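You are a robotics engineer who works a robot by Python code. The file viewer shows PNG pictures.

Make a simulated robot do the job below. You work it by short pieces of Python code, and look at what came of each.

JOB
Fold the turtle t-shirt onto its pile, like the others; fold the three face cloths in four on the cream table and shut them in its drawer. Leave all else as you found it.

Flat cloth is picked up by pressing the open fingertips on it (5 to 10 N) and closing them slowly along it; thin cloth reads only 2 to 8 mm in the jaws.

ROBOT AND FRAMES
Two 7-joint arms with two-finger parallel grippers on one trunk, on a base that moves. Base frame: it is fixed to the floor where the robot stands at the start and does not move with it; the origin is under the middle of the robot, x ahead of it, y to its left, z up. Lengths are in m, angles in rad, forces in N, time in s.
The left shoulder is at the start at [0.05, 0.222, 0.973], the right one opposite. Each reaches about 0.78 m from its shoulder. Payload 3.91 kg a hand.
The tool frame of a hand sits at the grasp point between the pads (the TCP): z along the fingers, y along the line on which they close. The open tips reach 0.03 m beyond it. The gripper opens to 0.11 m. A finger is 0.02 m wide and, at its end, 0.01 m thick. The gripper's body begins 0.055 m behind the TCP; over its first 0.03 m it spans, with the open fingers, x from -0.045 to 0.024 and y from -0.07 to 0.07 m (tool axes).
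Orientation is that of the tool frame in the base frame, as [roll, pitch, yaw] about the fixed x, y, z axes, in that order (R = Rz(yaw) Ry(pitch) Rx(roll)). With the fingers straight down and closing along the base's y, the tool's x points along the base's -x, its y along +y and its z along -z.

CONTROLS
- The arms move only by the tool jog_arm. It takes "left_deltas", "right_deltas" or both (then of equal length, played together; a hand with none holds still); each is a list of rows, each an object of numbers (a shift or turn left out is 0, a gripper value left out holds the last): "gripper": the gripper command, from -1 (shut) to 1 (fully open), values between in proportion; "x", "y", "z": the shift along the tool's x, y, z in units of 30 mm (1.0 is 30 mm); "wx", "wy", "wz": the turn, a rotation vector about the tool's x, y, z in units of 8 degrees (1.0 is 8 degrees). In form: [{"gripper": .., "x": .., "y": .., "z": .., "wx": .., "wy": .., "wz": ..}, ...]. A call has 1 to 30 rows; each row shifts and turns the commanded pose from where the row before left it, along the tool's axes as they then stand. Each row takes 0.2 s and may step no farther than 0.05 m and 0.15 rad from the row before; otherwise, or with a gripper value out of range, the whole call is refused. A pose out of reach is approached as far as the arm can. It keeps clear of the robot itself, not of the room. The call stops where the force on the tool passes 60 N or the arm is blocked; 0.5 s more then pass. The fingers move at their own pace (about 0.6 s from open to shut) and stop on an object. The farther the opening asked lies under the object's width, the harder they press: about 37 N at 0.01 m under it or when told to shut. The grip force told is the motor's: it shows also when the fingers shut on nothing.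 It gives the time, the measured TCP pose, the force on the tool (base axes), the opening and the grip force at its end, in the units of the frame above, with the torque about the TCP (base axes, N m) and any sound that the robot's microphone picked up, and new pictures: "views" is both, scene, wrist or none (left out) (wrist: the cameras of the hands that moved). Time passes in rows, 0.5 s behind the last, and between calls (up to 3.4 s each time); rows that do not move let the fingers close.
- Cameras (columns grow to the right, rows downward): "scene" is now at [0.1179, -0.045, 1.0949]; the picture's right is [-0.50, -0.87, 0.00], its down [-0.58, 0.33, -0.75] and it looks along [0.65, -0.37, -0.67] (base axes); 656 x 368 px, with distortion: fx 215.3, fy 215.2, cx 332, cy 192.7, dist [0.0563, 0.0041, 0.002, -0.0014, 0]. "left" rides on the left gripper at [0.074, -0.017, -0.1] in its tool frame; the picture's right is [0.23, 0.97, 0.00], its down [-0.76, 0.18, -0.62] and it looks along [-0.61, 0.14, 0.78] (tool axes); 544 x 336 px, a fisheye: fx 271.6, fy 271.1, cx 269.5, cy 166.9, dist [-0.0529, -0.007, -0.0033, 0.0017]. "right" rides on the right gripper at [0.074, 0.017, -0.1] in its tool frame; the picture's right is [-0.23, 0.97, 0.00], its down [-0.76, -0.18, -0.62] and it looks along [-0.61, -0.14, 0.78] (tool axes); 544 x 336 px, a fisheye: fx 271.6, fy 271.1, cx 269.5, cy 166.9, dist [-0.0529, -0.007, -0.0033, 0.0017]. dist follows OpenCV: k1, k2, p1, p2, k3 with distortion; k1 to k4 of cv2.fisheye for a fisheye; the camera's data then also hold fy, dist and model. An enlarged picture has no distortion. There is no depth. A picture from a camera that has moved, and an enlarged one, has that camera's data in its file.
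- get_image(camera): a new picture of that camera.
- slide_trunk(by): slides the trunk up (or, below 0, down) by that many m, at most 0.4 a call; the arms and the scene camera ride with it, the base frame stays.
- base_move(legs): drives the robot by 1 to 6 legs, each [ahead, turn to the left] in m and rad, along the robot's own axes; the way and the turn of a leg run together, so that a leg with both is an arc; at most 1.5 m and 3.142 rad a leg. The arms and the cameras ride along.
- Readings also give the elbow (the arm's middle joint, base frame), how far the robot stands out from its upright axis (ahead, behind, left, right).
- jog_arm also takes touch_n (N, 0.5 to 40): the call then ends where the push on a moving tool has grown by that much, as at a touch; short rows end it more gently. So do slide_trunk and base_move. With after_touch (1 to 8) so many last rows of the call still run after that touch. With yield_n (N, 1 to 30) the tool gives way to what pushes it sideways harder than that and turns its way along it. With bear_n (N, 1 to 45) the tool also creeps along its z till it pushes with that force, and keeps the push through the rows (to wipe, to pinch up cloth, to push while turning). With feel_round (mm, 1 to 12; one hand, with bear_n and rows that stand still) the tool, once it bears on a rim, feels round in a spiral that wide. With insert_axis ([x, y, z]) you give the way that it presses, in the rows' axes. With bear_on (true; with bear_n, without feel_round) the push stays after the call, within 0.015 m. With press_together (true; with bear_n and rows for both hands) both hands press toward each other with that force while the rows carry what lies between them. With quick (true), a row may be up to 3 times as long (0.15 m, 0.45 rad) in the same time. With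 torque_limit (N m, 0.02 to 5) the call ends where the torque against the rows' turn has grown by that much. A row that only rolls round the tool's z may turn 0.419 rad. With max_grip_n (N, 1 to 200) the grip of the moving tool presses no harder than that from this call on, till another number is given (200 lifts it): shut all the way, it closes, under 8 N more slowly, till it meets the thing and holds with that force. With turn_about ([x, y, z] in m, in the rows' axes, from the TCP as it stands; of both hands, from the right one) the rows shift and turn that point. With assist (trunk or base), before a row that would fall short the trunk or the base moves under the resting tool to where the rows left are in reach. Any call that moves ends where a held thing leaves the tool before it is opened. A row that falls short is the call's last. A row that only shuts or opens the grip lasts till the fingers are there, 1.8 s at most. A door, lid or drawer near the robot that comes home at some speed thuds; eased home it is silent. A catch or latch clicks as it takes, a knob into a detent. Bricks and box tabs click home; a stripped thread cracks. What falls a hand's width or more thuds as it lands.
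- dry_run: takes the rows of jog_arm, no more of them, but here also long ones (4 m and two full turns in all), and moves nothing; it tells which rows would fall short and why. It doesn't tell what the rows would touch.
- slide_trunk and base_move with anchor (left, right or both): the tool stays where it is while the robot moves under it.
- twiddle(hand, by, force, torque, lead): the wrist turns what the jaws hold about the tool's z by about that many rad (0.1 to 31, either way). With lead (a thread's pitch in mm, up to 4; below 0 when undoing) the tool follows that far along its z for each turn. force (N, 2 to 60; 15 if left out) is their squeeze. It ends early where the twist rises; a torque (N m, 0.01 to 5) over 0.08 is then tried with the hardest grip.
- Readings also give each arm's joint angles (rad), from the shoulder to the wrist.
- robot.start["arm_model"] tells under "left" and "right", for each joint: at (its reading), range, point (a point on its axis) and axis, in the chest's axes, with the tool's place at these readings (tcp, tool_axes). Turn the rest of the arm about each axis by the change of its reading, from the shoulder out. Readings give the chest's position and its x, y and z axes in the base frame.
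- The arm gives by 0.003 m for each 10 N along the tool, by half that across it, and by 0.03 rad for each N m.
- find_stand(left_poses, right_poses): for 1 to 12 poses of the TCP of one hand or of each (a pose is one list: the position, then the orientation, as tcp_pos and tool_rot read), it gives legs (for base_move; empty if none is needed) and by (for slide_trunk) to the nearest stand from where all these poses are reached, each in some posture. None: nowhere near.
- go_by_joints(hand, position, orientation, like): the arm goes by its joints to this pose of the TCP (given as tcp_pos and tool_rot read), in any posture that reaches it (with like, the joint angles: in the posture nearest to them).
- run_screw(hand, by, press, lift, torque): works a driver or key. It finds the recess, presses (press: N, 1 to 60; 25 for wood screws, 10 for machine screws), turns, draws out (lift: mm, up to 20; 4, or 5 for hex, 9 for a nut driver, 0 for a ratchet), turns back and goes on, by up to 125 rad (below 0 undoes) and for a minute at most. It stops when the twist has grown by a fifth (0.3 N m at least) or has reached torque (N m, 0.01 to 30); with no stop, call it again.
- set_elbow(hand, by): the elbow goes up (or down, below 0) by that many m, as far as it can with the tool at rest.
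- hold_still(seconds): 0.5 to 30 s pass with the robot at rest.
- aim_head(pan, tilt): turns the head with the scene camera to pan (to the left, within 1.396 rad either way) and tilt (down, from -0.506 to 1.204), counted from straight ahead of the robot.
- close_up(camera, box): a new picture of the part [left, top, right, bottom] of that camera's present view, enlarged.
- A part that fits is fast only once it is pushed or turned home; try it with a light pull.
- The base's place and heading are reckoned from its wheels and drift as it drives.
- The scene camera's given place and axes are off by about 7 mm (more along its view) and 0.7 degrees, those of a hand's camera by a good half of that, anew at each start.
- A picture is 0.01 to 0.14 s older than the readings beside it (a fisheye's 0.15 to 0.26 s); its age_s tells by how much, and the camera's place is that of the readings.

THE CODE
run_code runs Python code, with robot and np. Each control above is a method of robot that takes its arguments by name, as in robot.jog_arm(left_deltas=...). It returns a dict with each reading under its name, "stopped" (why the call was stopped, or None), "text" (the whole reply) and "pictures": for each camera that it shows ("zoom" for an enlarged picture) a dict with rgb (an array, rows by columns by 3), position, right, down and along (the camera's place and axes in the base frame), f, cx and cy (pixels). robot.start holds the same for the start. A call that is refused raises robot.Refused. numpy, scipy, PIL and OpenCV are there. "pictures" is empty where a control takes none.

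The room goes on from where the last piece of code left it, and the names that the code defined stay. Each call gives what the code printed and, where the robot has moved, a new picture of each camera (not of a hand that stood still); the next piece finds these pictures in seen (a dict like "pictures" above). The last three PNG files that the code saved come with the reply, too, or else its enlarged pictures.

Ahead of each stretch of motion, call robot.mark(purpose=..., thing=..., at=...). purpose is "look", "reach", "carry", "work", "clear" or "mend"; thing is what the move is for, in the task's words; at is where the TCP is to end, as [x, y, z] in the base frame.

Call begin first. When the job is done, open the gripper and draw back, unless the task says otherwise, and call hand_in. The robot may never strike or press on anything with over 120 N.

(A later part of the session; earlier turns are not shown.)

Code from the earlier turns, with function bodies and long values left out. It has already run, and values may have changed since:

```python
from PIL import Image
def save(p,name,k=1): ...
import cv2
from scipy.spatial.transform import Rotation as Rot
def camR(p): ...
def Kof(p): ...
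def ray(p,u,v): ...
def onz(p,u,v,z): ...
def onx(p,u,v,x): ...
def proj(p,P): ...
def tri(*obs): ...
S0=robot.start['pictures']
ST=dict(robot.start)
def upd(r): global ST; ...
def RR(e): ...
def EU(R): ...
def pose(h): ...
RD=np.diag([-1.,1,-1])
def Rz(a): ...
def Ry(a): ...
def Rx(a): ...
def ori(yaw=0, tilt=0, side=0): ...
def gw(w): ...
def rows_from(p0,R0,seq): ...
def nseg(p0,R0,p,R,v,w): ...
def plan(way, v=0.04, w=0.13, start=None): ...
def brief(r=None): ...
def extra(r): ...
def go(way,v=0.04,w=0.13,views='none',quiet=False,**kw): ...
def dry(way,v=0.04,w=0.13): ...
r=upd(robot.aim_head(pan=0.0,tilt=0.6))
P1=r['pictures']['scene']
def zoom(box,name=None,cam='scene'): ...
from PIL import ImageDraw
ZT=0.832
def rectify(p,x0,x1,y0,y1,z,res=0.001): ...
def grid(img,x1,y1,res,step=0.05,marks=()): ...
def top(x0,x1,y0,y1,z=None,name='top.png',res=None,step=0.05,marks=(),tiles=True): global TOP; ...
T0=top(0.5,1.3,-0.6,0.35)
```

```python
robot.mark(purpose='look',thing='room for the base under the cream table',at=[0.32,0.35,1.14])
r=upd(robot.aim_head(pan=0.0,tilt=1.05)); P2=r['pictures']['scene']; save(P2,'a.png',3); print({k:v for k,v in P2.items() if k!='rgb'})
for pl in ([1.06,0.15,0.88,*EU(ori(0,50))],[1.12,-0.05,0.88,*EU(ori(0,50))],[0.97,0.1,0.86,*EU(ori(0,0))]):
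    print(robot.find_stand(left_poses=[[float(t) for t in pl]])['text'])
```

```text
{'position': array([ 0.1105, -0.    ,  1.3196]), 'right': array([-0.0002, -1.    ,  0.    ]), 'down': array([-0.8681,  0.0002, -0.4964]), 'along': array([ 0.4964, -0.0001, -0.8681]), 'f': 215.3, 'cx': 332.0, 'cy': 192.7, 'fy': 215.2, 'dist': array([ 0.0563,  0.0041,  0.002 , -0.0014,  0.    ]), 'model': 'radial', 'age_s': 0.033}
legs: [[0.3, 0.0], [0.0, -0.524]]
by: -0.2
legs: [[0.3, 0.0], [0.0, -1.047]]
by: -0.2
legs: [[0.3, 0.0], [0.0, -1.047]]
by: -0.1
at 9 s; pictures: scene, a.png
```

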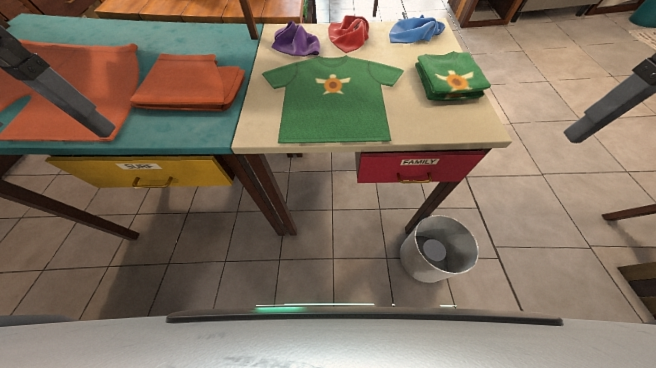

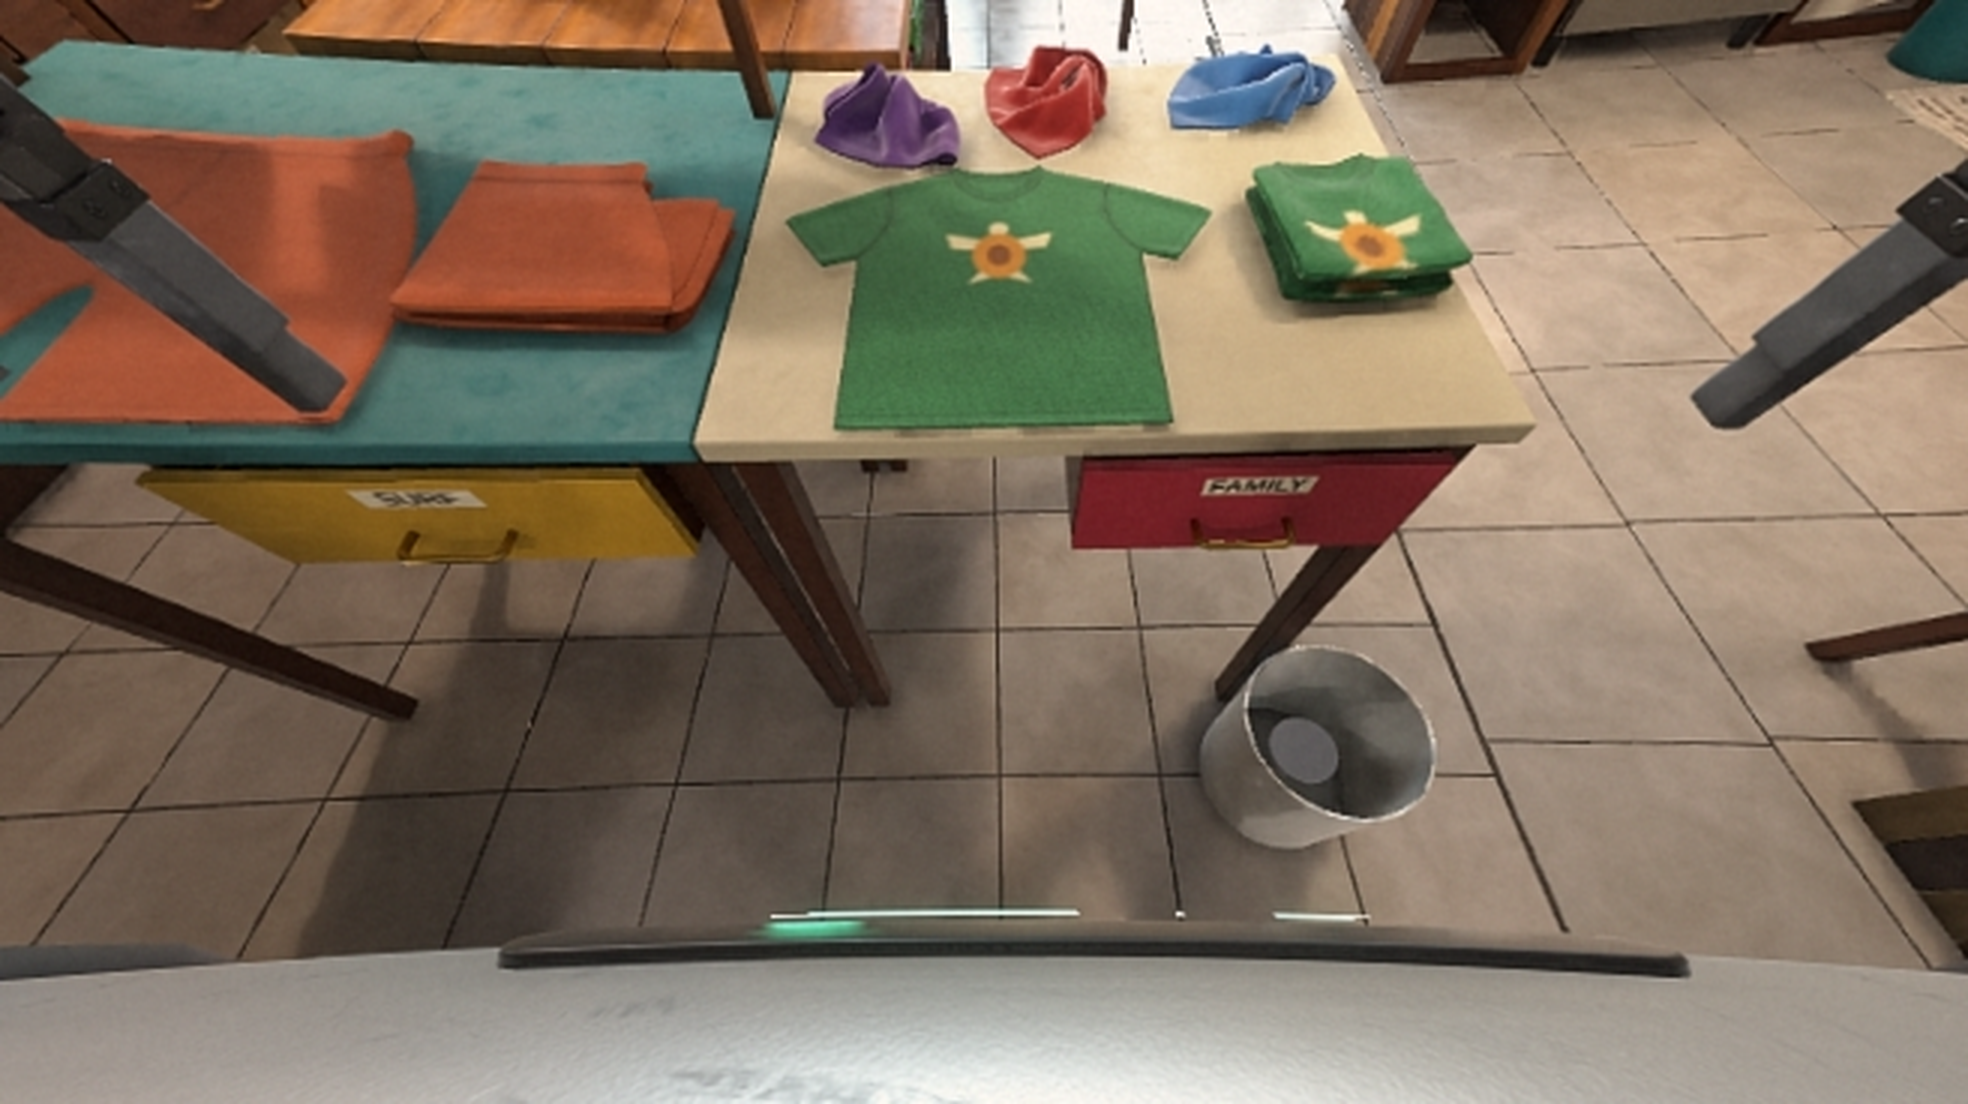

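```python
f3=lambda u,v:(u/3-.33,v/3-.33)
for nm,uv in [('legL in',(889,703)),('legL out',(868,704)),('teal leg',(852,706)),('legR',(1220,699)),('bin left',(1201,765)),('bin near',(1275,848))]:
    print(nm,onz(P2,*f3(*uv),0))
for z in (0.05,0.1,0.2,0.3): print(z,onz(S0['scene'],361,364,z))
print('handle',tri((P1,*f3(1222,908)),(S0['scene'],*f3(950,588))),tri((P1,*f3(1322,908)),(S0['scene'],*f3(1048,552))))
AM=robot.start['arm_model']
def fk(h,q,full=False):
    m=AM[h]; pts=np.array(m['point']); ax=np.array(m['axis']); dq=np.array(q)-np.array(m['at'])
    R=np.eye(3); t=np.zeros(3); P=[];A=[]
    for i in range(7):
        a=ax[i]/np.linalg.norm(ax[i]); P.append(R@pts[i]+t); A.append(R@a)
        Kx=np.array([[0,-a[2],a[1]],[a[2],0,-a[0]],[-a[1],a[0],0]]); Ri=np.eye(3)+np.sin(dq[i])*Kx+(1-np.cos(dq[i]))*Kx@Kx
        t=t+R@(pts[i]-Ri@pts[i]); R=R@Ri
    T=np.array(m['tool_axes']).T
    out=(R@np.array(m['tcp'])+t,R@T)
    return out+(np.array(P),np.array(A)) if full else out
for h in('left','right'):
    p,R=fk(h,ST[h+'_joint angles']); print(h,p+ST['chest position'],EU(R),ST[h+'_tcp_pos'])
def ik(h,p,R,q0,chest,heading=0,it=80):
    H=Rot.from_euler('z',heading).as_matrix(); p=H.T@(np.array(p)-chest); R=H.T@R
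    q=np.array(q0,float); rg=np.array(AM[h]['range'])
    for i in range(it):
        pp,Rr,P,A=fk(h,q,True); e=np.r_[p-pp,0.3*Rot.from_matrix(R@Rr.T).as_rotvec()]
        if np.linalg.norm(e)<3e-4: break
        J=np.vstack([np.cross(A,pp-P).T,0.3*A.T]); 
        for rep in range(2):
            dq=J.T@np.linalg.solve(J@J.T+2e-4*np.eye(6),e); 
            bad=((q+dq<rg[:,0]+0.03)&(dq<0))|((q+dq>rg[:,1]-0.03)&(dq>0))
            if not bad.any(): break
            J=J.copy(); J[:,bad]=0
        dq*=min(1,0.3/max(np.abs(dq).max(),1e-9)); q=np.clip(q+dq,rg[:,0]+0.02,rg[:,1]-0.02)
    return q,np.linalg.norm(e)
print(np.linalg.norm(np.array(AM['left']['point'][3])-AM['left']['point'][1]),np.linalg.norm(np.array(AM['left']['point'][3])-AM['left']['point'][5]),np.linalg.norm(np.array(AM['left']['tcp'])-AM['left']['point'][5]))
for x in (0.75,0.8,0.85,0.9,0.95,1.0,1.05):
    r=robot.find_stand(left_poses=[[x,0.1,0.86,*map(float,EU(ori(0,0)))]],right_poses=[[x,-0.1,0.86,*map(float,EU(ori(0,0)))]]); print(x,r['text'].replace('\n',' '))
```

```text
legL in [0.5638 0.2278 0.    ]
legL out [0.5618 0.2717 0.    ]
teal leg [0.5577 0.3048 0.    ]
legR [ 0.5736 -0.4713  0.    ]
bin left [ 0.4364 -0.409   0.    ]
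bin near [ 0.2862 -0.5207  0.    ]
0.05 [ 0.2364 -0.2409  0.05  ]
0.1 [ 0.2307 -0.2315  0.1   ]
0.2 [ 0.2194 -0.2128  0.2   ]
0.3 [ 0.208 -0.194  0.3  ]
handle (array([ 0.4896, -0.218 ,  0.7228]), [0.0041, 0.0041]) (array([ 0.4981, -0.3226,  0.7124]), [0.0024, 0.0024])
left [0.3198 0.3504 1.1391] [ 3.1387 -0.0023 -3.1395] [0.3199, 0.3504, 1.1395]
right [ 0.3113 -0.347   1.1289] [-3.1396 -0.0005  3.1411] [0.3112, -0.3468, 1.1288]
0.2982934461231088 0.28866445919094363 0.1900035789136615
0.75 legs: [[0.3, 0.0]] by: 0.0
0.8 legs: [[0.3, 0.0]] by: -0.1
0.85 legs: [[0.3, 0.0]] by: -0.2
0.9 legs: None by: None
0.95 legs: None by: None
1.0 legs: None by: None
1.05 legs: None by: None
at 9 s; pictures: scene
```

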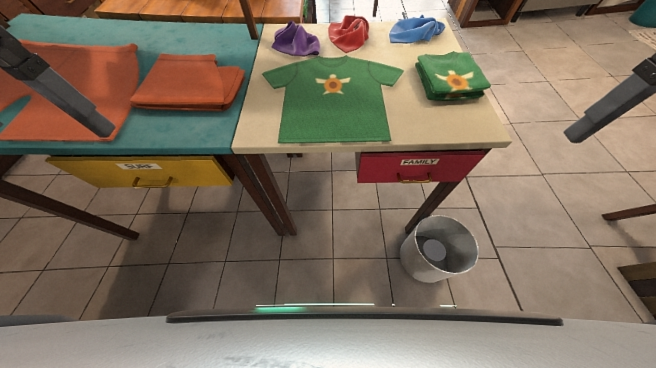

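```python
E=lambda R:[float(t) for t in EU(R)]
for x,yl,yr,t in [(0.9,0.1,-0.3,0),(0.92,0.05,-0.35,0),(0.95,0.1,-0.3,0),(0.96,0.13,-0.15,15),(0.96,0.13,-0.15,25),(1.0,0.1,-0.3,20),(1.05,0.1,-0.3,40),(1.1,0.1,-0.3,60),(0.88,-0.1,-0.5,0),(0.88,0.22,-0.22,0),(0.91,0.22,-0.22,0),(0.94,0.22,-0.22,0)]:
    r=robot.find_stand(left_poses=[[x,yl,0.86,*E(ori(0,t))]],right_poses=[[x,yr,0.86,*E(ori(0,t))]]); print(x,yl,yr,t,r['text'].replace('\n',' '))
Image.fromarray(S0['scene']['rgb'][320:368,320:410]).resize((900,480),Image.LANCZOS).save('a.png')
save(S0['right'],'b.png',3)
```

```text
0.9 0.1 -0.3 0 legs: [[0.0, -0.244], [0.3092, 0.0], [0.0, 0.244]] by: -0.2
0.92 0.05 -0.35 0 legs: None by: None
0.95 0.1 -0.3 0 legs: None by: None
0.96 0.13 -0.15 15 legs: None by: None
0.96 0.13 -0.15 25 legs: [[0.3, 0.0]] by: -0.2
1.0 0.1 -0.3 20 legs: None by: None
1.05 0.1 -0.3 40 legs: None by: None
1.1 0.1 -0.3 60 legs: None by: None
0.88 -0.1 -0.5 0 legs: [[0.0, -0.695], [1.1715, 0.0], [0.0, 1.742]] by: -0.1
0.88 0.22 -0.22 0 legs: [[0.3, 0.0]] by: -0.2
0.91 0.22 -0.22 0 legs: None by: None
0.94 0.22 -0.22 0 legs: None by: None
at 9 s; pictures: scene, a.png, b.png
```

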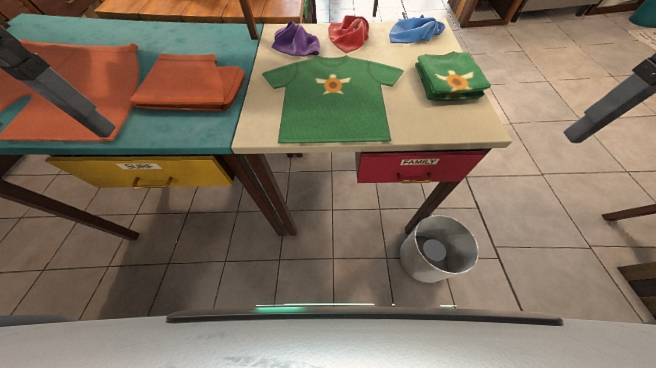

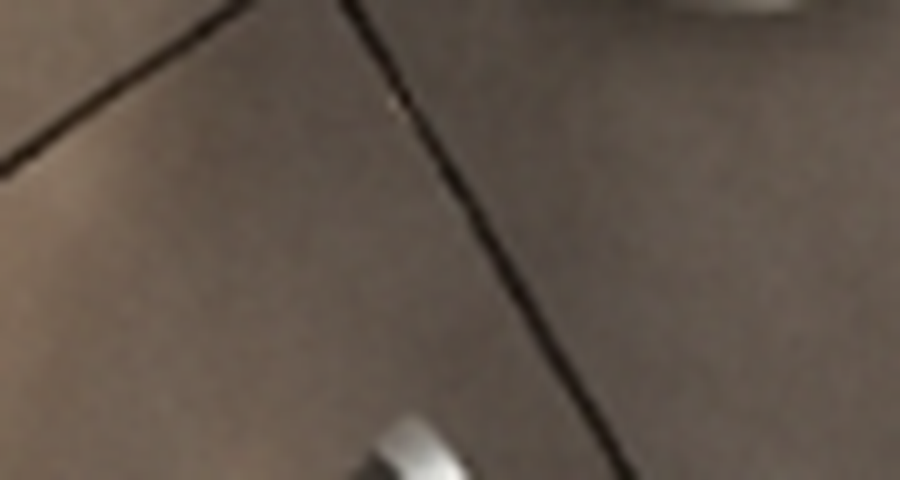

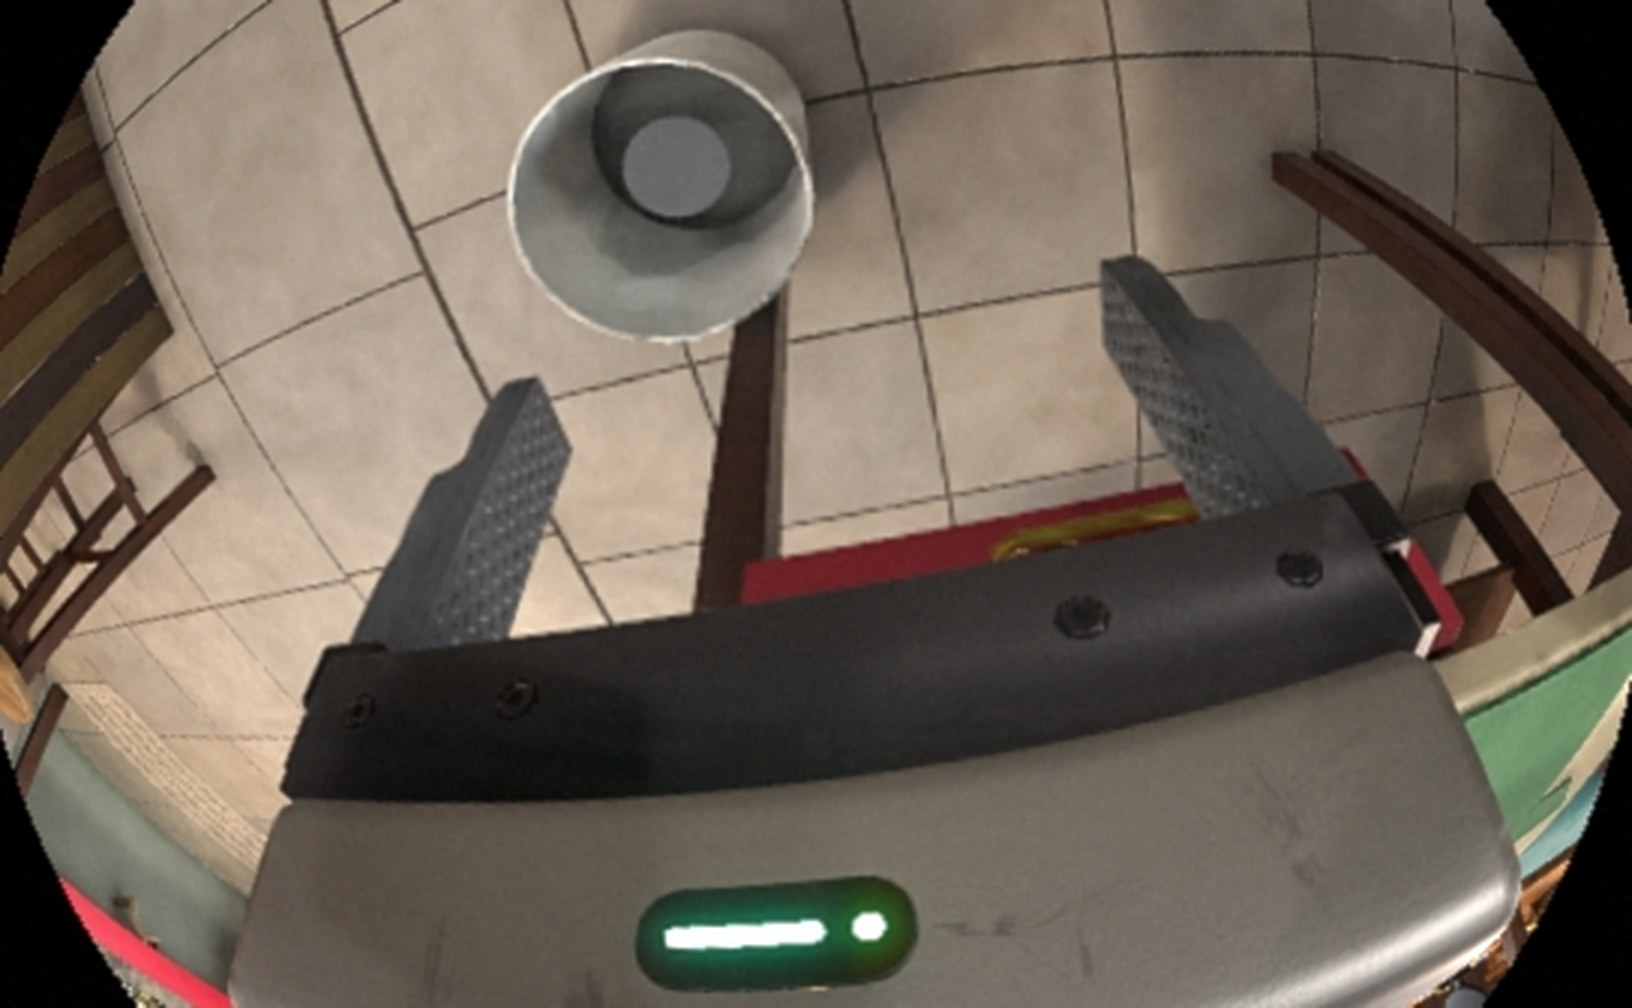

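```python
robot.mark(purpose='reach',thing='turtle t-shirt (stand at the cream table)',at=[0.66,-0.42,1.13])
r=upd(robot.base_move(legs=[[0.14,-0.51],[0.14,0.51],[0.075,0.0]])); extra(r); brief(r); print(r['stands out'])
P3=r['pictures']['scene']
T1=top(0.5,1.3,-0.6,0.35)
```

```text
> the trunk leant on something, up to 23 N
  > stops so far: 1
  > stopped in leg 3: the robot was blocked (trunk on something outside, ahead, 0.72 m up); the commanded pose is now the measured one
t=17.5 stop=stopped in leg 3: the robot was blocked (trunk on something outside, ahead, 0.72 m up); the commanded pose is now the measured one base=[0.3164, -0.0735, -0.01] trunk=[0.3162, -0.0725, 1.2238]
 left p=[0.6419, 0.2732, 1.1399] rot=[3.14, -0.003, 3.129] F=[-0.4, 2.9, 0.4] w=0.1099 gf=0.0 elbow=[0.424, 0.442, 1.245]
 right p=[0.6228, -0.4232, 1.1286] rot=[-3.14, -0.002, 3.128] F=[-2.6, 1.8, -0.3] w=0.1099 gf=0.1 elbow=[0.395, -0.59, 1.257]
[0.37, 0.29, 0.58, 0.58]
top: x=1.3000-row*0.000800, y=0.3500-col*0.000800
at 17 s; pictures: scene, right, left, top.png
```

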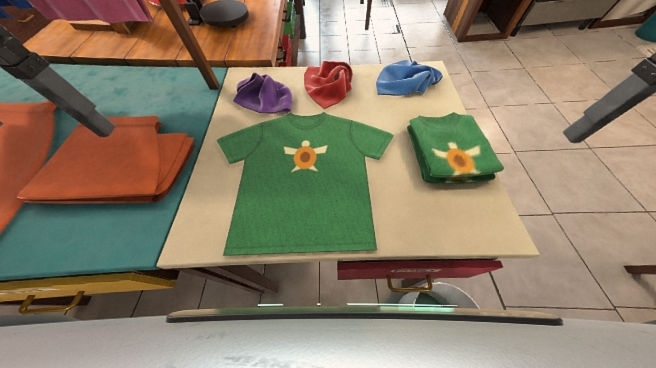

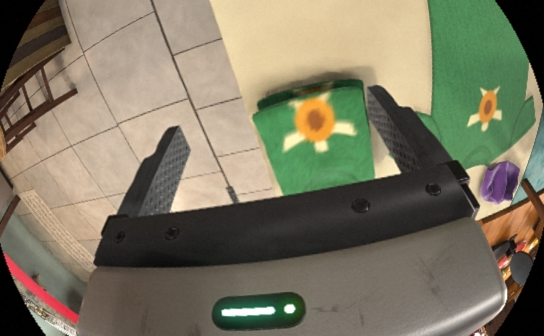

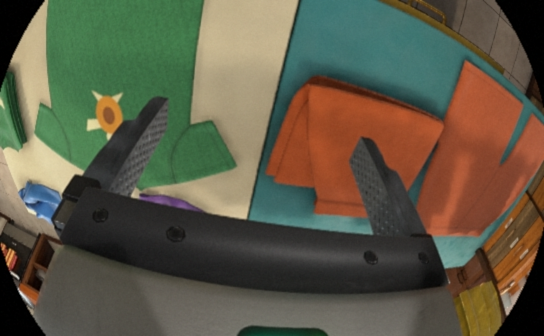

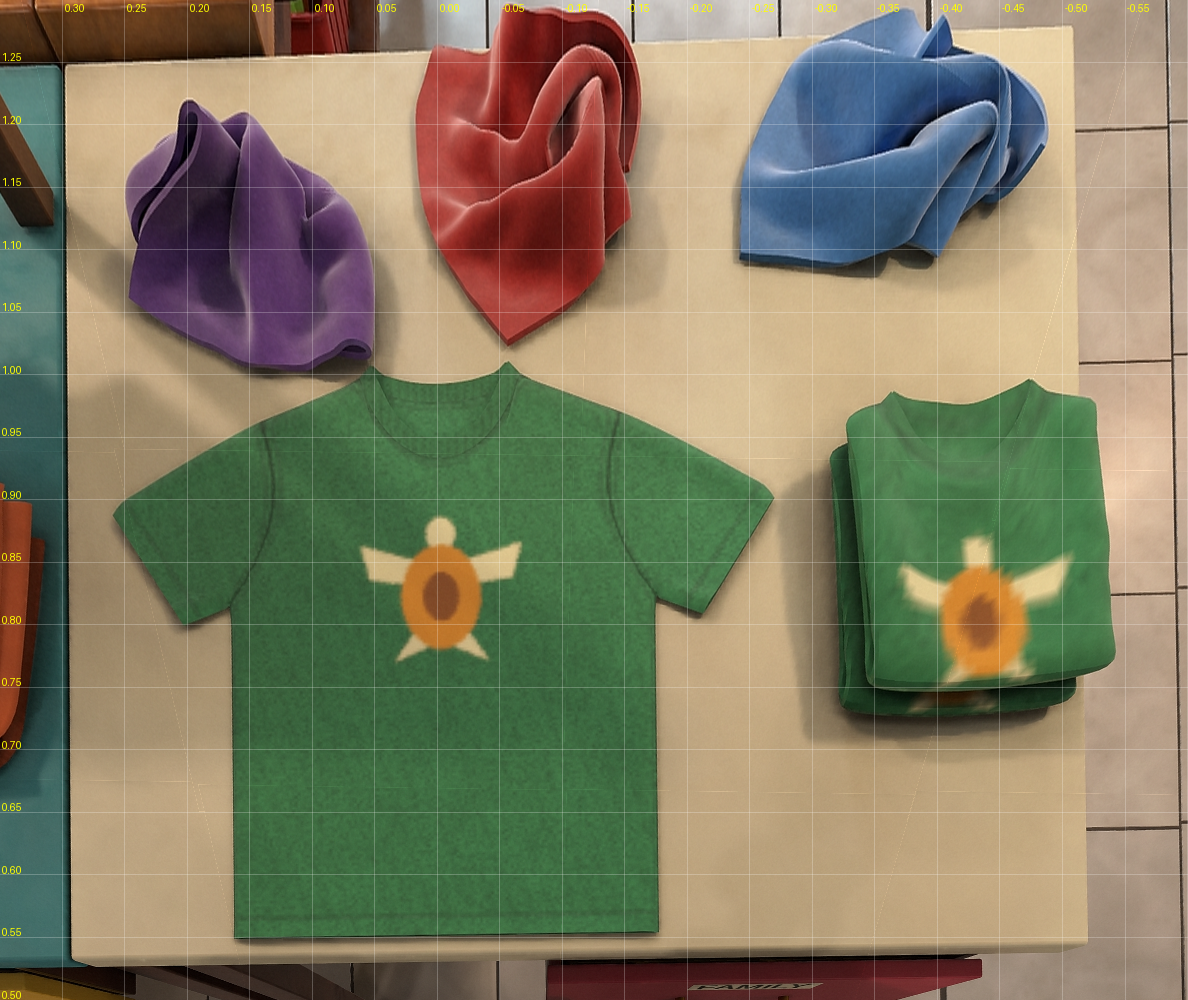

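```python
HL=robot.get_image(camera='left')['pictures']['left']; HR=robot.get_image(camera='right')['pictures']['right']
a,_=rectify(HL,0.5,1.3,-0.6,0.35,0.834,0.0008); grid(a,1.3,0.35,0.0008).save('a.png')
a,_=rectify(HR,0.5,1.3,-0.6,0.35,0.834,0.0008); grid(a,1.3,0.35,0.0008).save('b.png')
zl=zoom([60,95,140,150]); zr=zoom([545,100,625,155]); zh=zoom([370,255,470,311])
def fing(h,w=None):
    p,R=pose(h); w=ST[h+'_width'] if w is None else w
    return np.array([p+R@[sx*0.01,sy*(w/2+t),0.03] for sy in(-1,1) for t in (0,0.01) for sx in(-1,1)])
def mark_on(p,P,k=1):
    im=Image.fromarray(p['rgb']).resize((int(p['rgb'].shape[1]*k),int(p['rgb'].shape[0]*k)),Image.LANCZOS); d=ImageDraw.Draw(im)
    for i,(u,v) in enumerate(proj(p,P)):
        u=(u+.5)*k;v=(v+.5)*k; d.ellipse([u-3,v-3,u+3,v+3],outline=(255,255,0)); d.text((u+4,v),str(i),fill=(0,255,255))
    return im
def hcat(ims,name,cols=None):
    cols=cols or len(ims); W=max(i.width for i in ims);H=max(i.height for i in ims); o=Image.new('RGB',(W*cols,H*int(np.ceil(len(ims)/cols))))
    for k,i in enumerate(ims): o.paste(i,(W*(k%cols),H*(k//cols)))
    o.save(name)
hcat([mark_on(zl,fing('left')),mark_on(zr,fing('right')),mark_on(zh,fing('right'))],'c.png',2)
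```

```text
at 17 s; pictures: a.png, b.png, c.png
```

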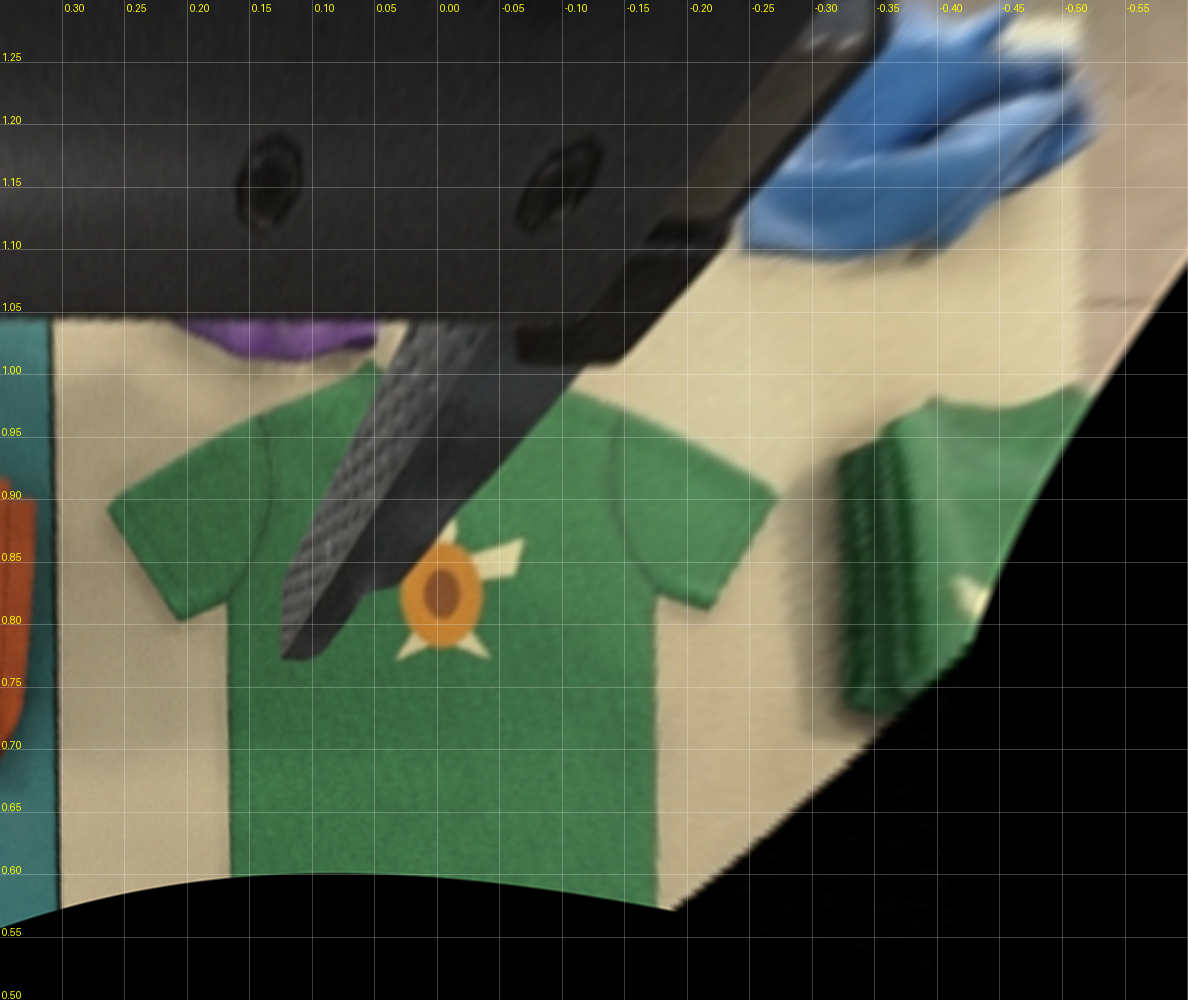

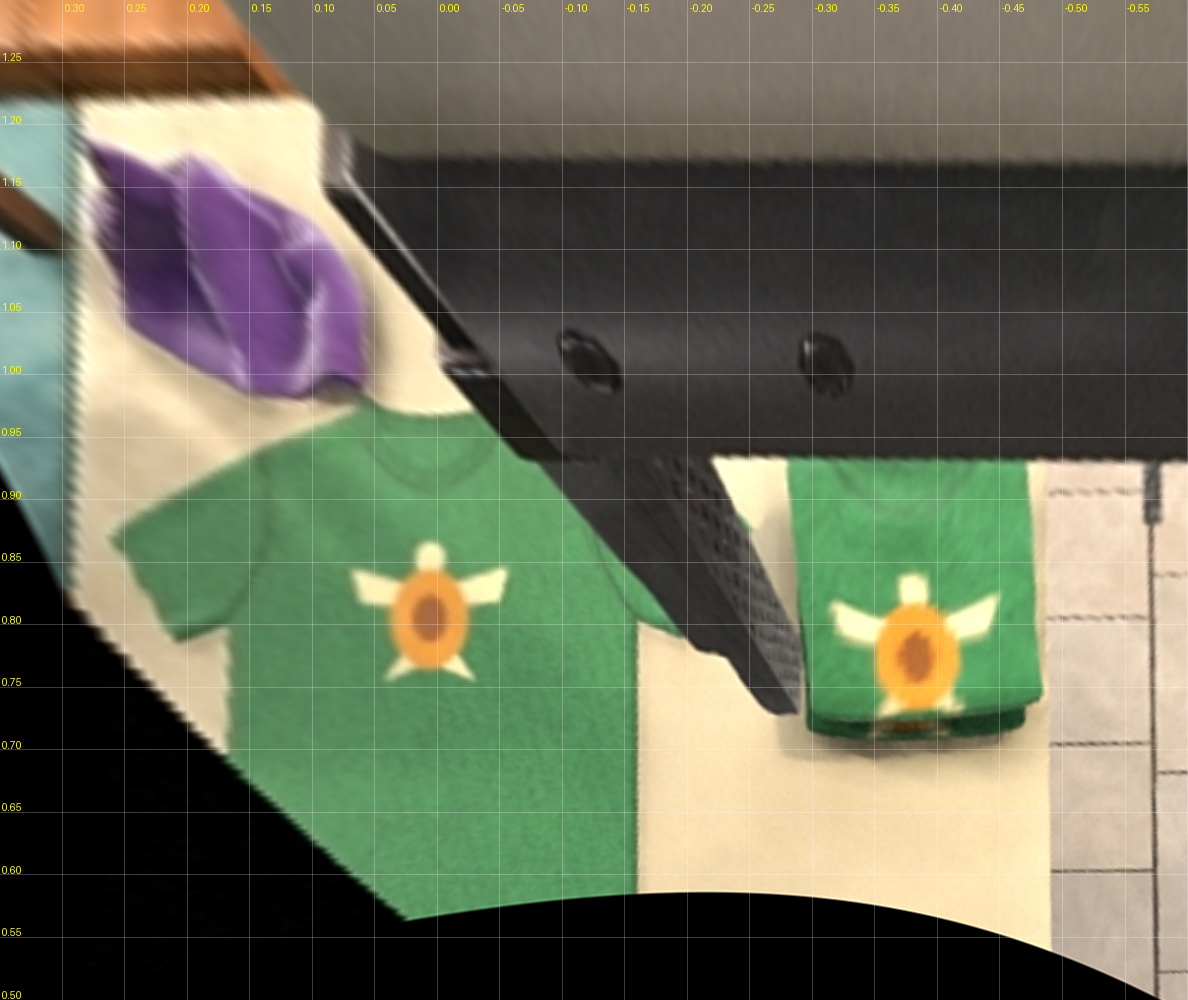

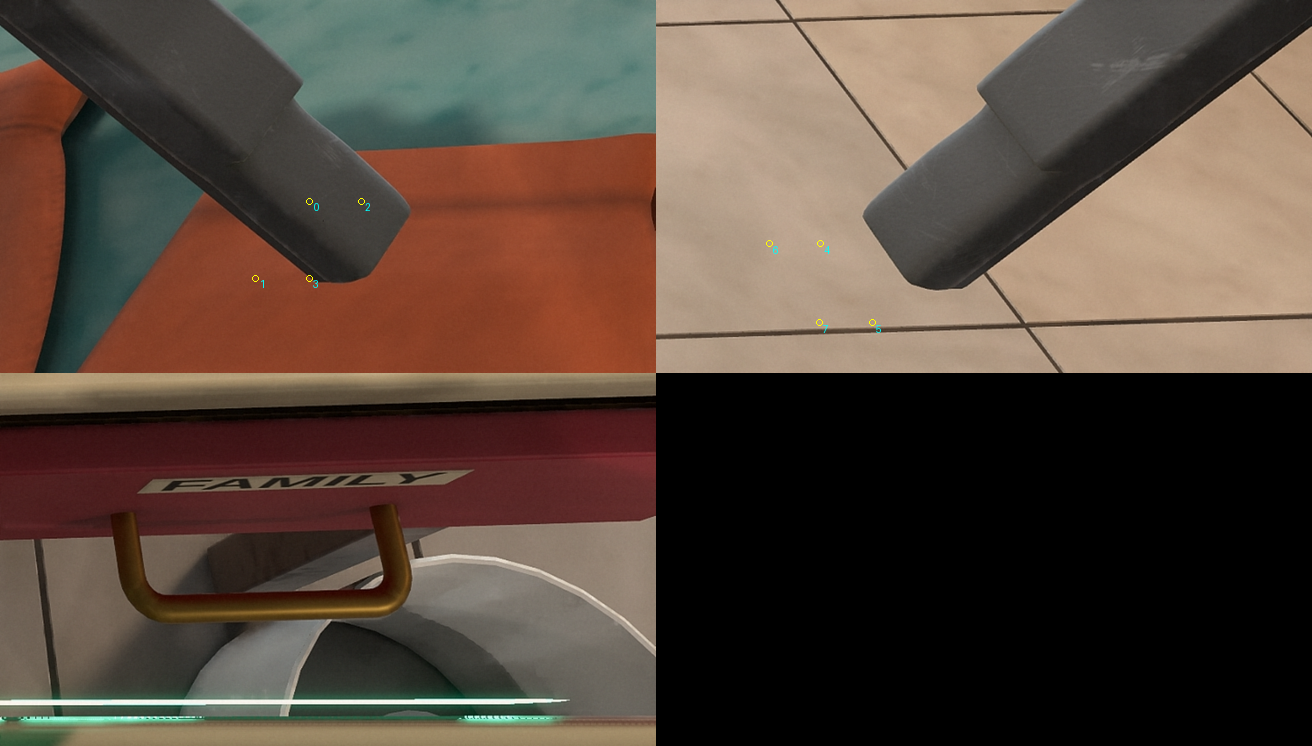

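```python
from scipy.optimize import least_squares
def m2px(p,c,r): return proj(p,[1.3-r*0.0008,0.35-c*0.0008,0.834])[0]
names=['tFarL','tFarR','tNearR','tNearL','slLtip','slLlow','pitL','hemL','hemR','pitR','slRlow','slRtip','neckR','neckL','turtle']
o0=dict(tFarL=(75,60),tFarR=(1080,26),tNearR=(1089,933),tNearL=(76,947),slLtip=(121,507),slLlow=(191,616),pitL=(238,599),hemL=(239,928),hemR=(663,920),pitR=(663,590),slRlow=(708,606),slRtip=(781,491),neckR=(516,355),turtle=(448,587))
o1=dict(tFarL=(66,66),tFarR=(1072,27),tNearR=(1088,941),tNearL=(72,957),slLtip=(113,515),slLlow=(187,625),pitL=(231,605),hemL=(234,939),hemR=(659,932),pitR=(656,597),slRlow=(702,615),slRtip=(774,498),neckR=(508,362),neckL=(372,366),turtle=(441,596))
oL=dict(slLtip=(107,509),slLlow=(180,621),pitL=(227,600),pitR=(657,594),slRlow=(708,609),slRtip=(779,495),neckL=(367,361),turtle=(441,594))
oR=dict(slLtip=(110,541),slLlow=(178,642),pitL=(228,626),pitR=(638,620),neckL=(364,397),turtle=(430,618))
OBS=[]
for p,cam,o,old in[(T0['p'],'scene',o0,1),(T1['p'],'scene',o1,0),(HL,'left',oL,0),(HR,'right',oR,0)]:
    for k,(c,r_) in o.items(): OBS.append((p,cam,k,m2px(p,c,r_),old,0.4 if cam=='scene' else 0.7))
for k,uv in dict(tNearR=(1188,359),hemR=(851,443),hemL=(259,599),slRtip=(822,295),turtle=(568,364)).items(): OBS.append((S0['scene'],'scene',k,np.array(f3(*uv)),1,0.7))
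FIX=[]
fl=fing('left');fr=fing('right')
FIX+=[(zl,'scene',fl[2],(411,211),5),(zl,'scene',fl[3],(366,283),5),(zr,'scene',fr[6],(207,215),5),(zr,'scene',fr[7],(256,290),5)]
FIX+=[(HL,'left',fl[1],f3(505,293),1.2),(HL,'left',fl[0],f3(503,385),1.5),(HL,'left',fl[5],f3(1080,408),1.2),(HL,'left',fl[4],f3(1052,487),1.5)]
FIX+=[(HR,'right',fr[1],f3(538,377),1.2),(HR,'right',fr[0],f3(571,452),1.5),(HR,'right',fr[5],f3(1101,262),1.2),(HR,'right',fr[4],f3(1102,350),1.5)]
def corr(p,c):
    q=dict(p); R=camR(p); q['position']=np.array(p['position'])+R@c[:3]; R2=R@Rot.from_rotvec(c[3:]).as_matrix(); q['right'],q['down'],q['along']=R2.T; return q
def unpack(x):
    C=dict(scene=x[0:6],left=x[6:12],right=x[12:18]); odo=x[18:21]; z=x[21]; tx,ty,ta,tw,td=x[22:27]
    Rt=Rot.from_euler('z',ta).as_matrix(); o=np.array([tx,ty,z])
    P=dict(tNearR=o,tNearL=o+Rt@[0,tw,0],tFarR=o+Rt@[td,0,0],tFarL=o+Rt@[td,tw,0])
    for i,k in enumerate(names[4:]): P[k]=np.array([x[27+2*i],x[28+2*i],z+0.003])
    return C,odo,z,P
def res(x):
    C,odo,z,P=unpack(x); out=[]
    for p,cam,k,uv,old,s in OBS:
        X=P[k]
        if old: X=Rot.from_euler('z',odo[2]).apply(X)+[odo[0],odo[1],0]
        out+=list((proj(corr(p,C[cam]),X)[0]-uv)/s)
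    for p,cam,X,uv,s in FIX: out+=list((proj(corr(p,C[cam]),X)[0]-uv)/s)
    out+=list(C['scene']/[.005,.005,.008,.01,.01,.01])+list(C['left']/[.003,.003,.004,.006,.006,.006])+list(C['right']/[.003,.003,.004,.006,.006,.006])+list(odo/[.008,.005,.008])
    return np.array(out)
x0=np.r_[np.zeros(21),0.832,0.545,-0.52,0,0.8,0.7,np.ravel([[1.3-o1[k][1]*.0008,.35-o1[k][0]*.0008] for k in names[4:]])]
sol=least_squares(res,x0,x_scale=0.01); C,odo,z,PT=unpack(sol.x); print(C,odo,z,sol.x[22:27]); print(np.round(sol.fun,1)); 
for k in PT: print(k,PT[k])
```

```text
{'scene': array([-0.0052,  0.0032,  0.0043,  0.0064, -0.0156,  0.0066]), 'left': array([ 0.0022, -0.0025,  0.0018, -0.0034,  0.0028,  0.0054]), 'right': array([-0.0035,  0.0046, -0.0026, -0.0125,  0.0075,  0.0097])} [ 0.0055  0.0012 -0.0001] 0.8400843673588969 [ 0.546  -0.4907  0.0132  0.793   0.7136]
[ 0.   0.1 -0.2 -0.  -0.4 -0.6 -0.5  0.3 -0.1  0.   0.7 -0.2  0.2 -0.9  0.5 -0.3 -0.   0.2 -0.1 -0.4  0.1 -0.3 -0.2 -0.1  0.1 -0.1 -0.2  0.2  0.3
  0.3 -0.1 -0.1  0.   0.3  0.2 -0.2  0.5  0.8 -0.9  0.   0.1  0.3  0.9 -0.1 -0.4 -0.3  0.4  0.2  0.1 -0.6  0.1  0.1 -0.   0.  -0.3  0.6 -0.1  0.4
  0.8  0.1 -0.3  0.4  0.2 -0.3 -0.8 -0.3  0.5 -1.   0.4  0.1 -0.5  0.6  0.2  0.6 -0.7  0.9 -0.5 -0.7  0.5  0.2  1.1  0.5 -0.   0.2  0.6  0.2  1.2
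 -0.8  0.8  0.2 -1.   0.9  0.3  0.   1.1  0.3  0.  -1.3 -1.2 -0.5 -0.9  0.1  0.4  1.   0.3 -0.1 -0.1  0.2  0.8 -0.4 -1.6 -0.2 -0.3  0.1  0.7  0.9
 -1.  -1.   0.2 -0.  -1.   0.6  0.5  0.6 -1.6  0.7  0.7 -0.8  0.5 -0.6  0.5  0.9 -1.2  1.5 -0.6 -2.1  1.2  1.6  0.7  0.2 -0. ]
tNearR [ 0.546  -0.4907  0.8401]
tNearL [0.5355 0.3023 0.8401]
tFarR [ 1.2595 -0.4812  0.8401]
tFarL [1.249  0.3117 0.8401]
slLtip [0.8832 0.2688 0.8431]
slLlow [0.7964 0.211  0.8431]
pitL [0.8114 0.175  0.8431]
hemL [0.5486 0.1707 0.8431]
hemR [ 0.5534 -0.1604  0.8431]
pitR [ 0.8139 -0.1586  0.8431]
slRlow [ 0.8007 -0.194   0.8431]
slRtip [ 0.8903 -0.2495  0.8431]
neckR [ 1.0006 -0.0425  0.8431]
neckL [0.9984 0.0648 0.8431]
turtle [0.8164 0.0096 0.8431]
at 17 s; pictures: none, as the robot has not moved
```

```python
ZT=0.840; CAL={k:v.copy() for k,v in C.items()}
def cam(c='scene'): return corr(robot.get_image(camera=c)['pictures'][c],CAL[c])
def zoom(box,name=None,c='scene',k=2):
    p=corr(robot.close_up(camera=c,box=[int(t) for t in box])['pictures']['zoom'],CAL[c])
    if name: save(p,name,k)
    return p
def zoomat(P,rad,name=None,c='scene',k=2):
    p=cam(c); P=np.array(P,float); uv=proj(p,[P+np.array(d)*rad for d in([0,0,0],[1,0,0],[-1,0,0],[0,1,0],[0,-1,0],[0,0,.6],[0,0,-.6])])
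    H,W=p['rgb'].shape[:2]; lo=uv.min(0);hi=uv.max(0); m=(lo+hi)/2; hw=max((hi-lo)[0]/2,(hi-lo)[1]/2*W/H,25); hh=hw*H/W
    return zoom([max(0,m[0]-hw),max(0,m[1]-hh),min(W,m[0]+hw),min(H,m[1]+hh)],name,c,k)
def top(x0,x1,y0,y1,z=None,name='top.png',res=None,step=0.05,marks=(),tw=130):
    z=ZT+0.003 if z is None else z
    res=res or max((x1-x0)/1000,(y1-y0)/1300)
    p=cam(); img,_=rectify(p,x0,x1,y0,y1,z,res)
    uv=proj(p,[[x,y,z] for x in np.linspace(x0,x1,5) for y in np.linspace(y0,y1,5)])
    u0,v0=np.maximum(uv.min(0),0); u1,v1=np.minimum(uv.max(0),[655,367])
    nu=int(np.ceil((u1-u0)/tw)); nv=int(np.ceil((v1-v0)/(tw*.56)))
    for i in range(nu):
        for j in range(nv):
            b=[max(0,u0+(u1-u0)*i/nu-5),max(0,v0+(v1-v0)*j/nv-5),min(656,u0+(u1-u0)*(i+1)/nu+5),min(368,v0+(v1-v0)*(j+1)/nv+5)]
            try: q=zoom(b)
            except robot.Refused as e: continue
            a,m=rectify(q,x0,x1,y0,y1,z,res); m=cv2.erode(m.astype(np.uint8),np.ones((5,5)))>0; img[m]=a[m]
    grid(img,x1,y1,res,step,marks).save(name)
    global TOP
    TOP=dict(img=img,x1=x1,y1=y1,res=res,z=z,p=p)
    print('top: x=%.4f-row*%.6f, y=%.4f-col*%.6f'%(x1,res,y1,res))
    return TOP
def tp(c,r,T=None):
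    T=T or TOP; return np.array([T['x1']-r*T['res'],T['y1']-c*T['res'],T['z']])
cS1=corr(T1['p'],CAL['scene']); cS0=corr(T0['p'],CAL['scene']); cR=corr(HR,CAL['right']); cL=corr(HL,CAL['left'])
for nm,a,b in[('turtle',(981,619),(915,657)),('nearR',(1115,660),(1043,694)),('nearL',(872,684),(810,720))]:
    print(nm,tri((cS1,*m2px(T1['p'],*a)),(cR,*m2px(HR,*b))))
for nm,a,b in[('neckR',(1031,380),(1075,386)),('neckL',(894,392),(933,399)),('farL',(847,412),(886,428))]:
    print(nm,tri((cS1,*m2px(T1['p'],*a)),(cL,*m2px(HL,*b))))
Tp=top(0.66,1.0,-0.53,-0.24,z=0.88,step=0.02)
```

```text
turtle (array([ 0.7658, -0.3846,  0.8747]), [0.0031, 0.0031])
nearR (array([ 0.7358, -0.4784,  0.8759]), [0.002, 0.002])
nearL (array([ 0.7195, -0.3071,  0.875 ]), [0.0031, 0.0031])
neckR (array([ 0.9425, -0.4217,  0.8733]), [0.0008, 0.0008])
neckL (array([ 0.9361, -0.3242,  0.8721]), [0.0013, 0.0013])
farL (array([ 0.9145, -0.2874,  0.8761]), [0.0034, 0.0034])
top: x=1.0000-row*0.000340, y=-0.2400-col*0.000340
at 17 s; pictures: top.png
```

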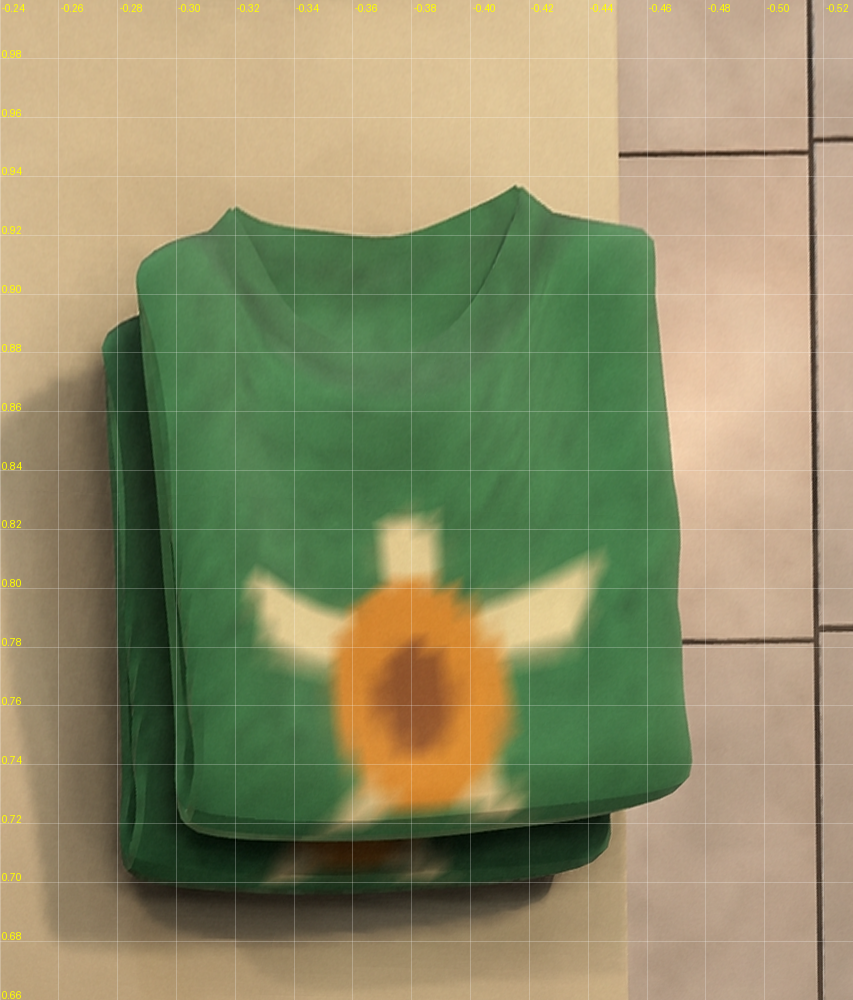

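```python
def tcp_at(c,R):
    # TCP for which the lowest edge of the fingertips is at c
    s=np.clip(-R[2,0]/0.15,-1,1)
    return np.array(c,float)-R@np.array([0.008*s,0,0.03])
def tip(h):
    p,R=pose(h); return p+R[:,2]*0.03
robot.mark(purpose='reach',thing='turtle t-shirt, right fold line at shoulder and hem',at=[0.96,-0.078,0.87])
r=upd(robot.slide_trunk(by=-0.09,touch_n=12)); extra(r); brief(r)
RL=ori(0.8,25); RRt=ori(0.8,0)
cl=np.array([0.962,-0.078,ZT]); cr=np.array([0.567,-0.084,ZT])
up=np.array([0,0,1.])
dry({'left':[(tcp_at(cl+0.03*up,RL),RL,gw(0.042)),(tcp_at(cl,RL),)],'right':[(tcp_at(cr+0.03*up,RRt),RRt,gw(0.042)),(tcp_at(cr,RRt),)]})
```

```text
> stops so far: 1
t=23.5 stop=None base=[0.3168, -0.0736, -0.01] trunk=[0.3164, -0.0725, 1.1364]
 left p=[0.6415, 0.2731, 1.0505] rot=[3.14, -0.003, 3.129] F=[1.3, 3.6, 1.4] w=0.1099 gf=0.1 elbow=[0.424, 0.442, 1.156]
 right p=[0.6225, -0.4233, 1.0391] rot=[-3.14, 0.0, 3.128] F=[-0.4, 1.4, 1.2] w=0.1099 gf=0.0 elbow=[0.395, -0.59, 1.169]
14 every row is in reach
at 24 s; pictures: scene, right, left
```

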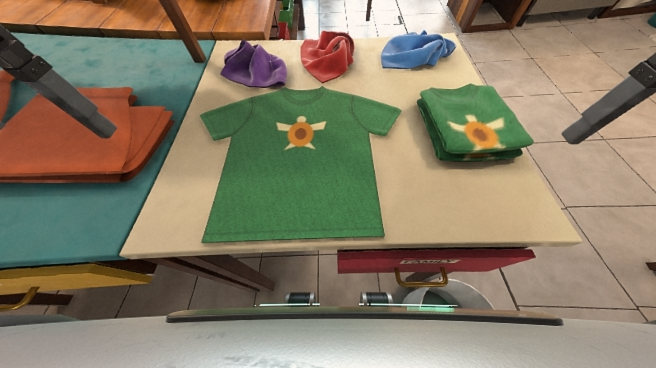

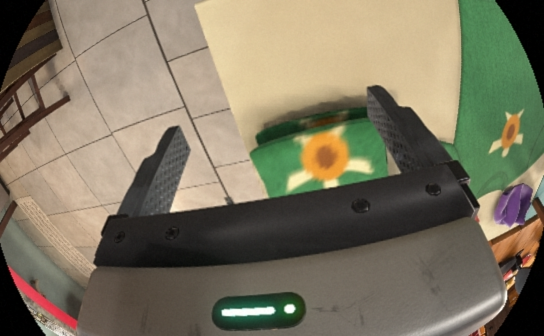

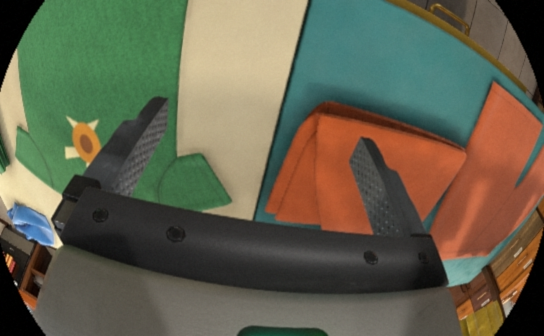

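```python
z1=zoom([270,240,470,330],'a.png'); print(ST['stands out'])
p=cam()
for uv in[(286,293),(392,293),(339,293),(339,305)]:
    print(uv,[onz(p,*uv,z) for z in(0.3,0.4,0.5,0.6,0.7)])
print(onz(p,400,285,0.72),onz(p,445,285,0.72),onz(p,338,273,0.655))
```

```text
[0.37, 0.29, 0.58, 0.58]
(286, 293) [array([0.5189, 0.1237, 0.3   ]), array([0.5089, 0.1029, 0.4   ]), array([0.4989, 0.0822, 0.5   ]), array([0.4889, 0.0614, 0.6   ]), array([0.4789, 0.0406, 0.7   ])]
(392, 293) [array([ 0.5132, -0.2858,  0.3   ]), array([ 0.5038, -0.2624,  0.4   ]), array([ 0.4944, -0.239 ,  0.5   ]), array([ 0.4851, -0.2156,  0.6   ]), array([ 0.4757, -0.1922,  0.7   ])]
(339, 293) [array([ 0.5148, -0.0818,  0.3   ]), array([ 0.5052, -0.0804,  0.4   ]), array([ 0.4957, -0.079 ,  0.5   ]), array([ 0.4861, -0.0776,  0.6   ]), array([ 0.4766, -0.0762,  0.7   ])]
(339, 305) [array([ 0.4746, -0.0806,  0.3   ]), array([ 0.4694, -0.0794,  0.4   ]), array([ 0.4642, -0.0781,  0.5   ]), array([ 0.459 , -0.0768,  0.6   ]), array([ 0.4538, -0.0756,  0.7   ])]
[ 0.489 -0.207  0.72 ] [ 0.4894 -0.301   0.72  ] [ 0.5255 -0.0757  0.655 ]
at 24 s; pictures: a.png
```

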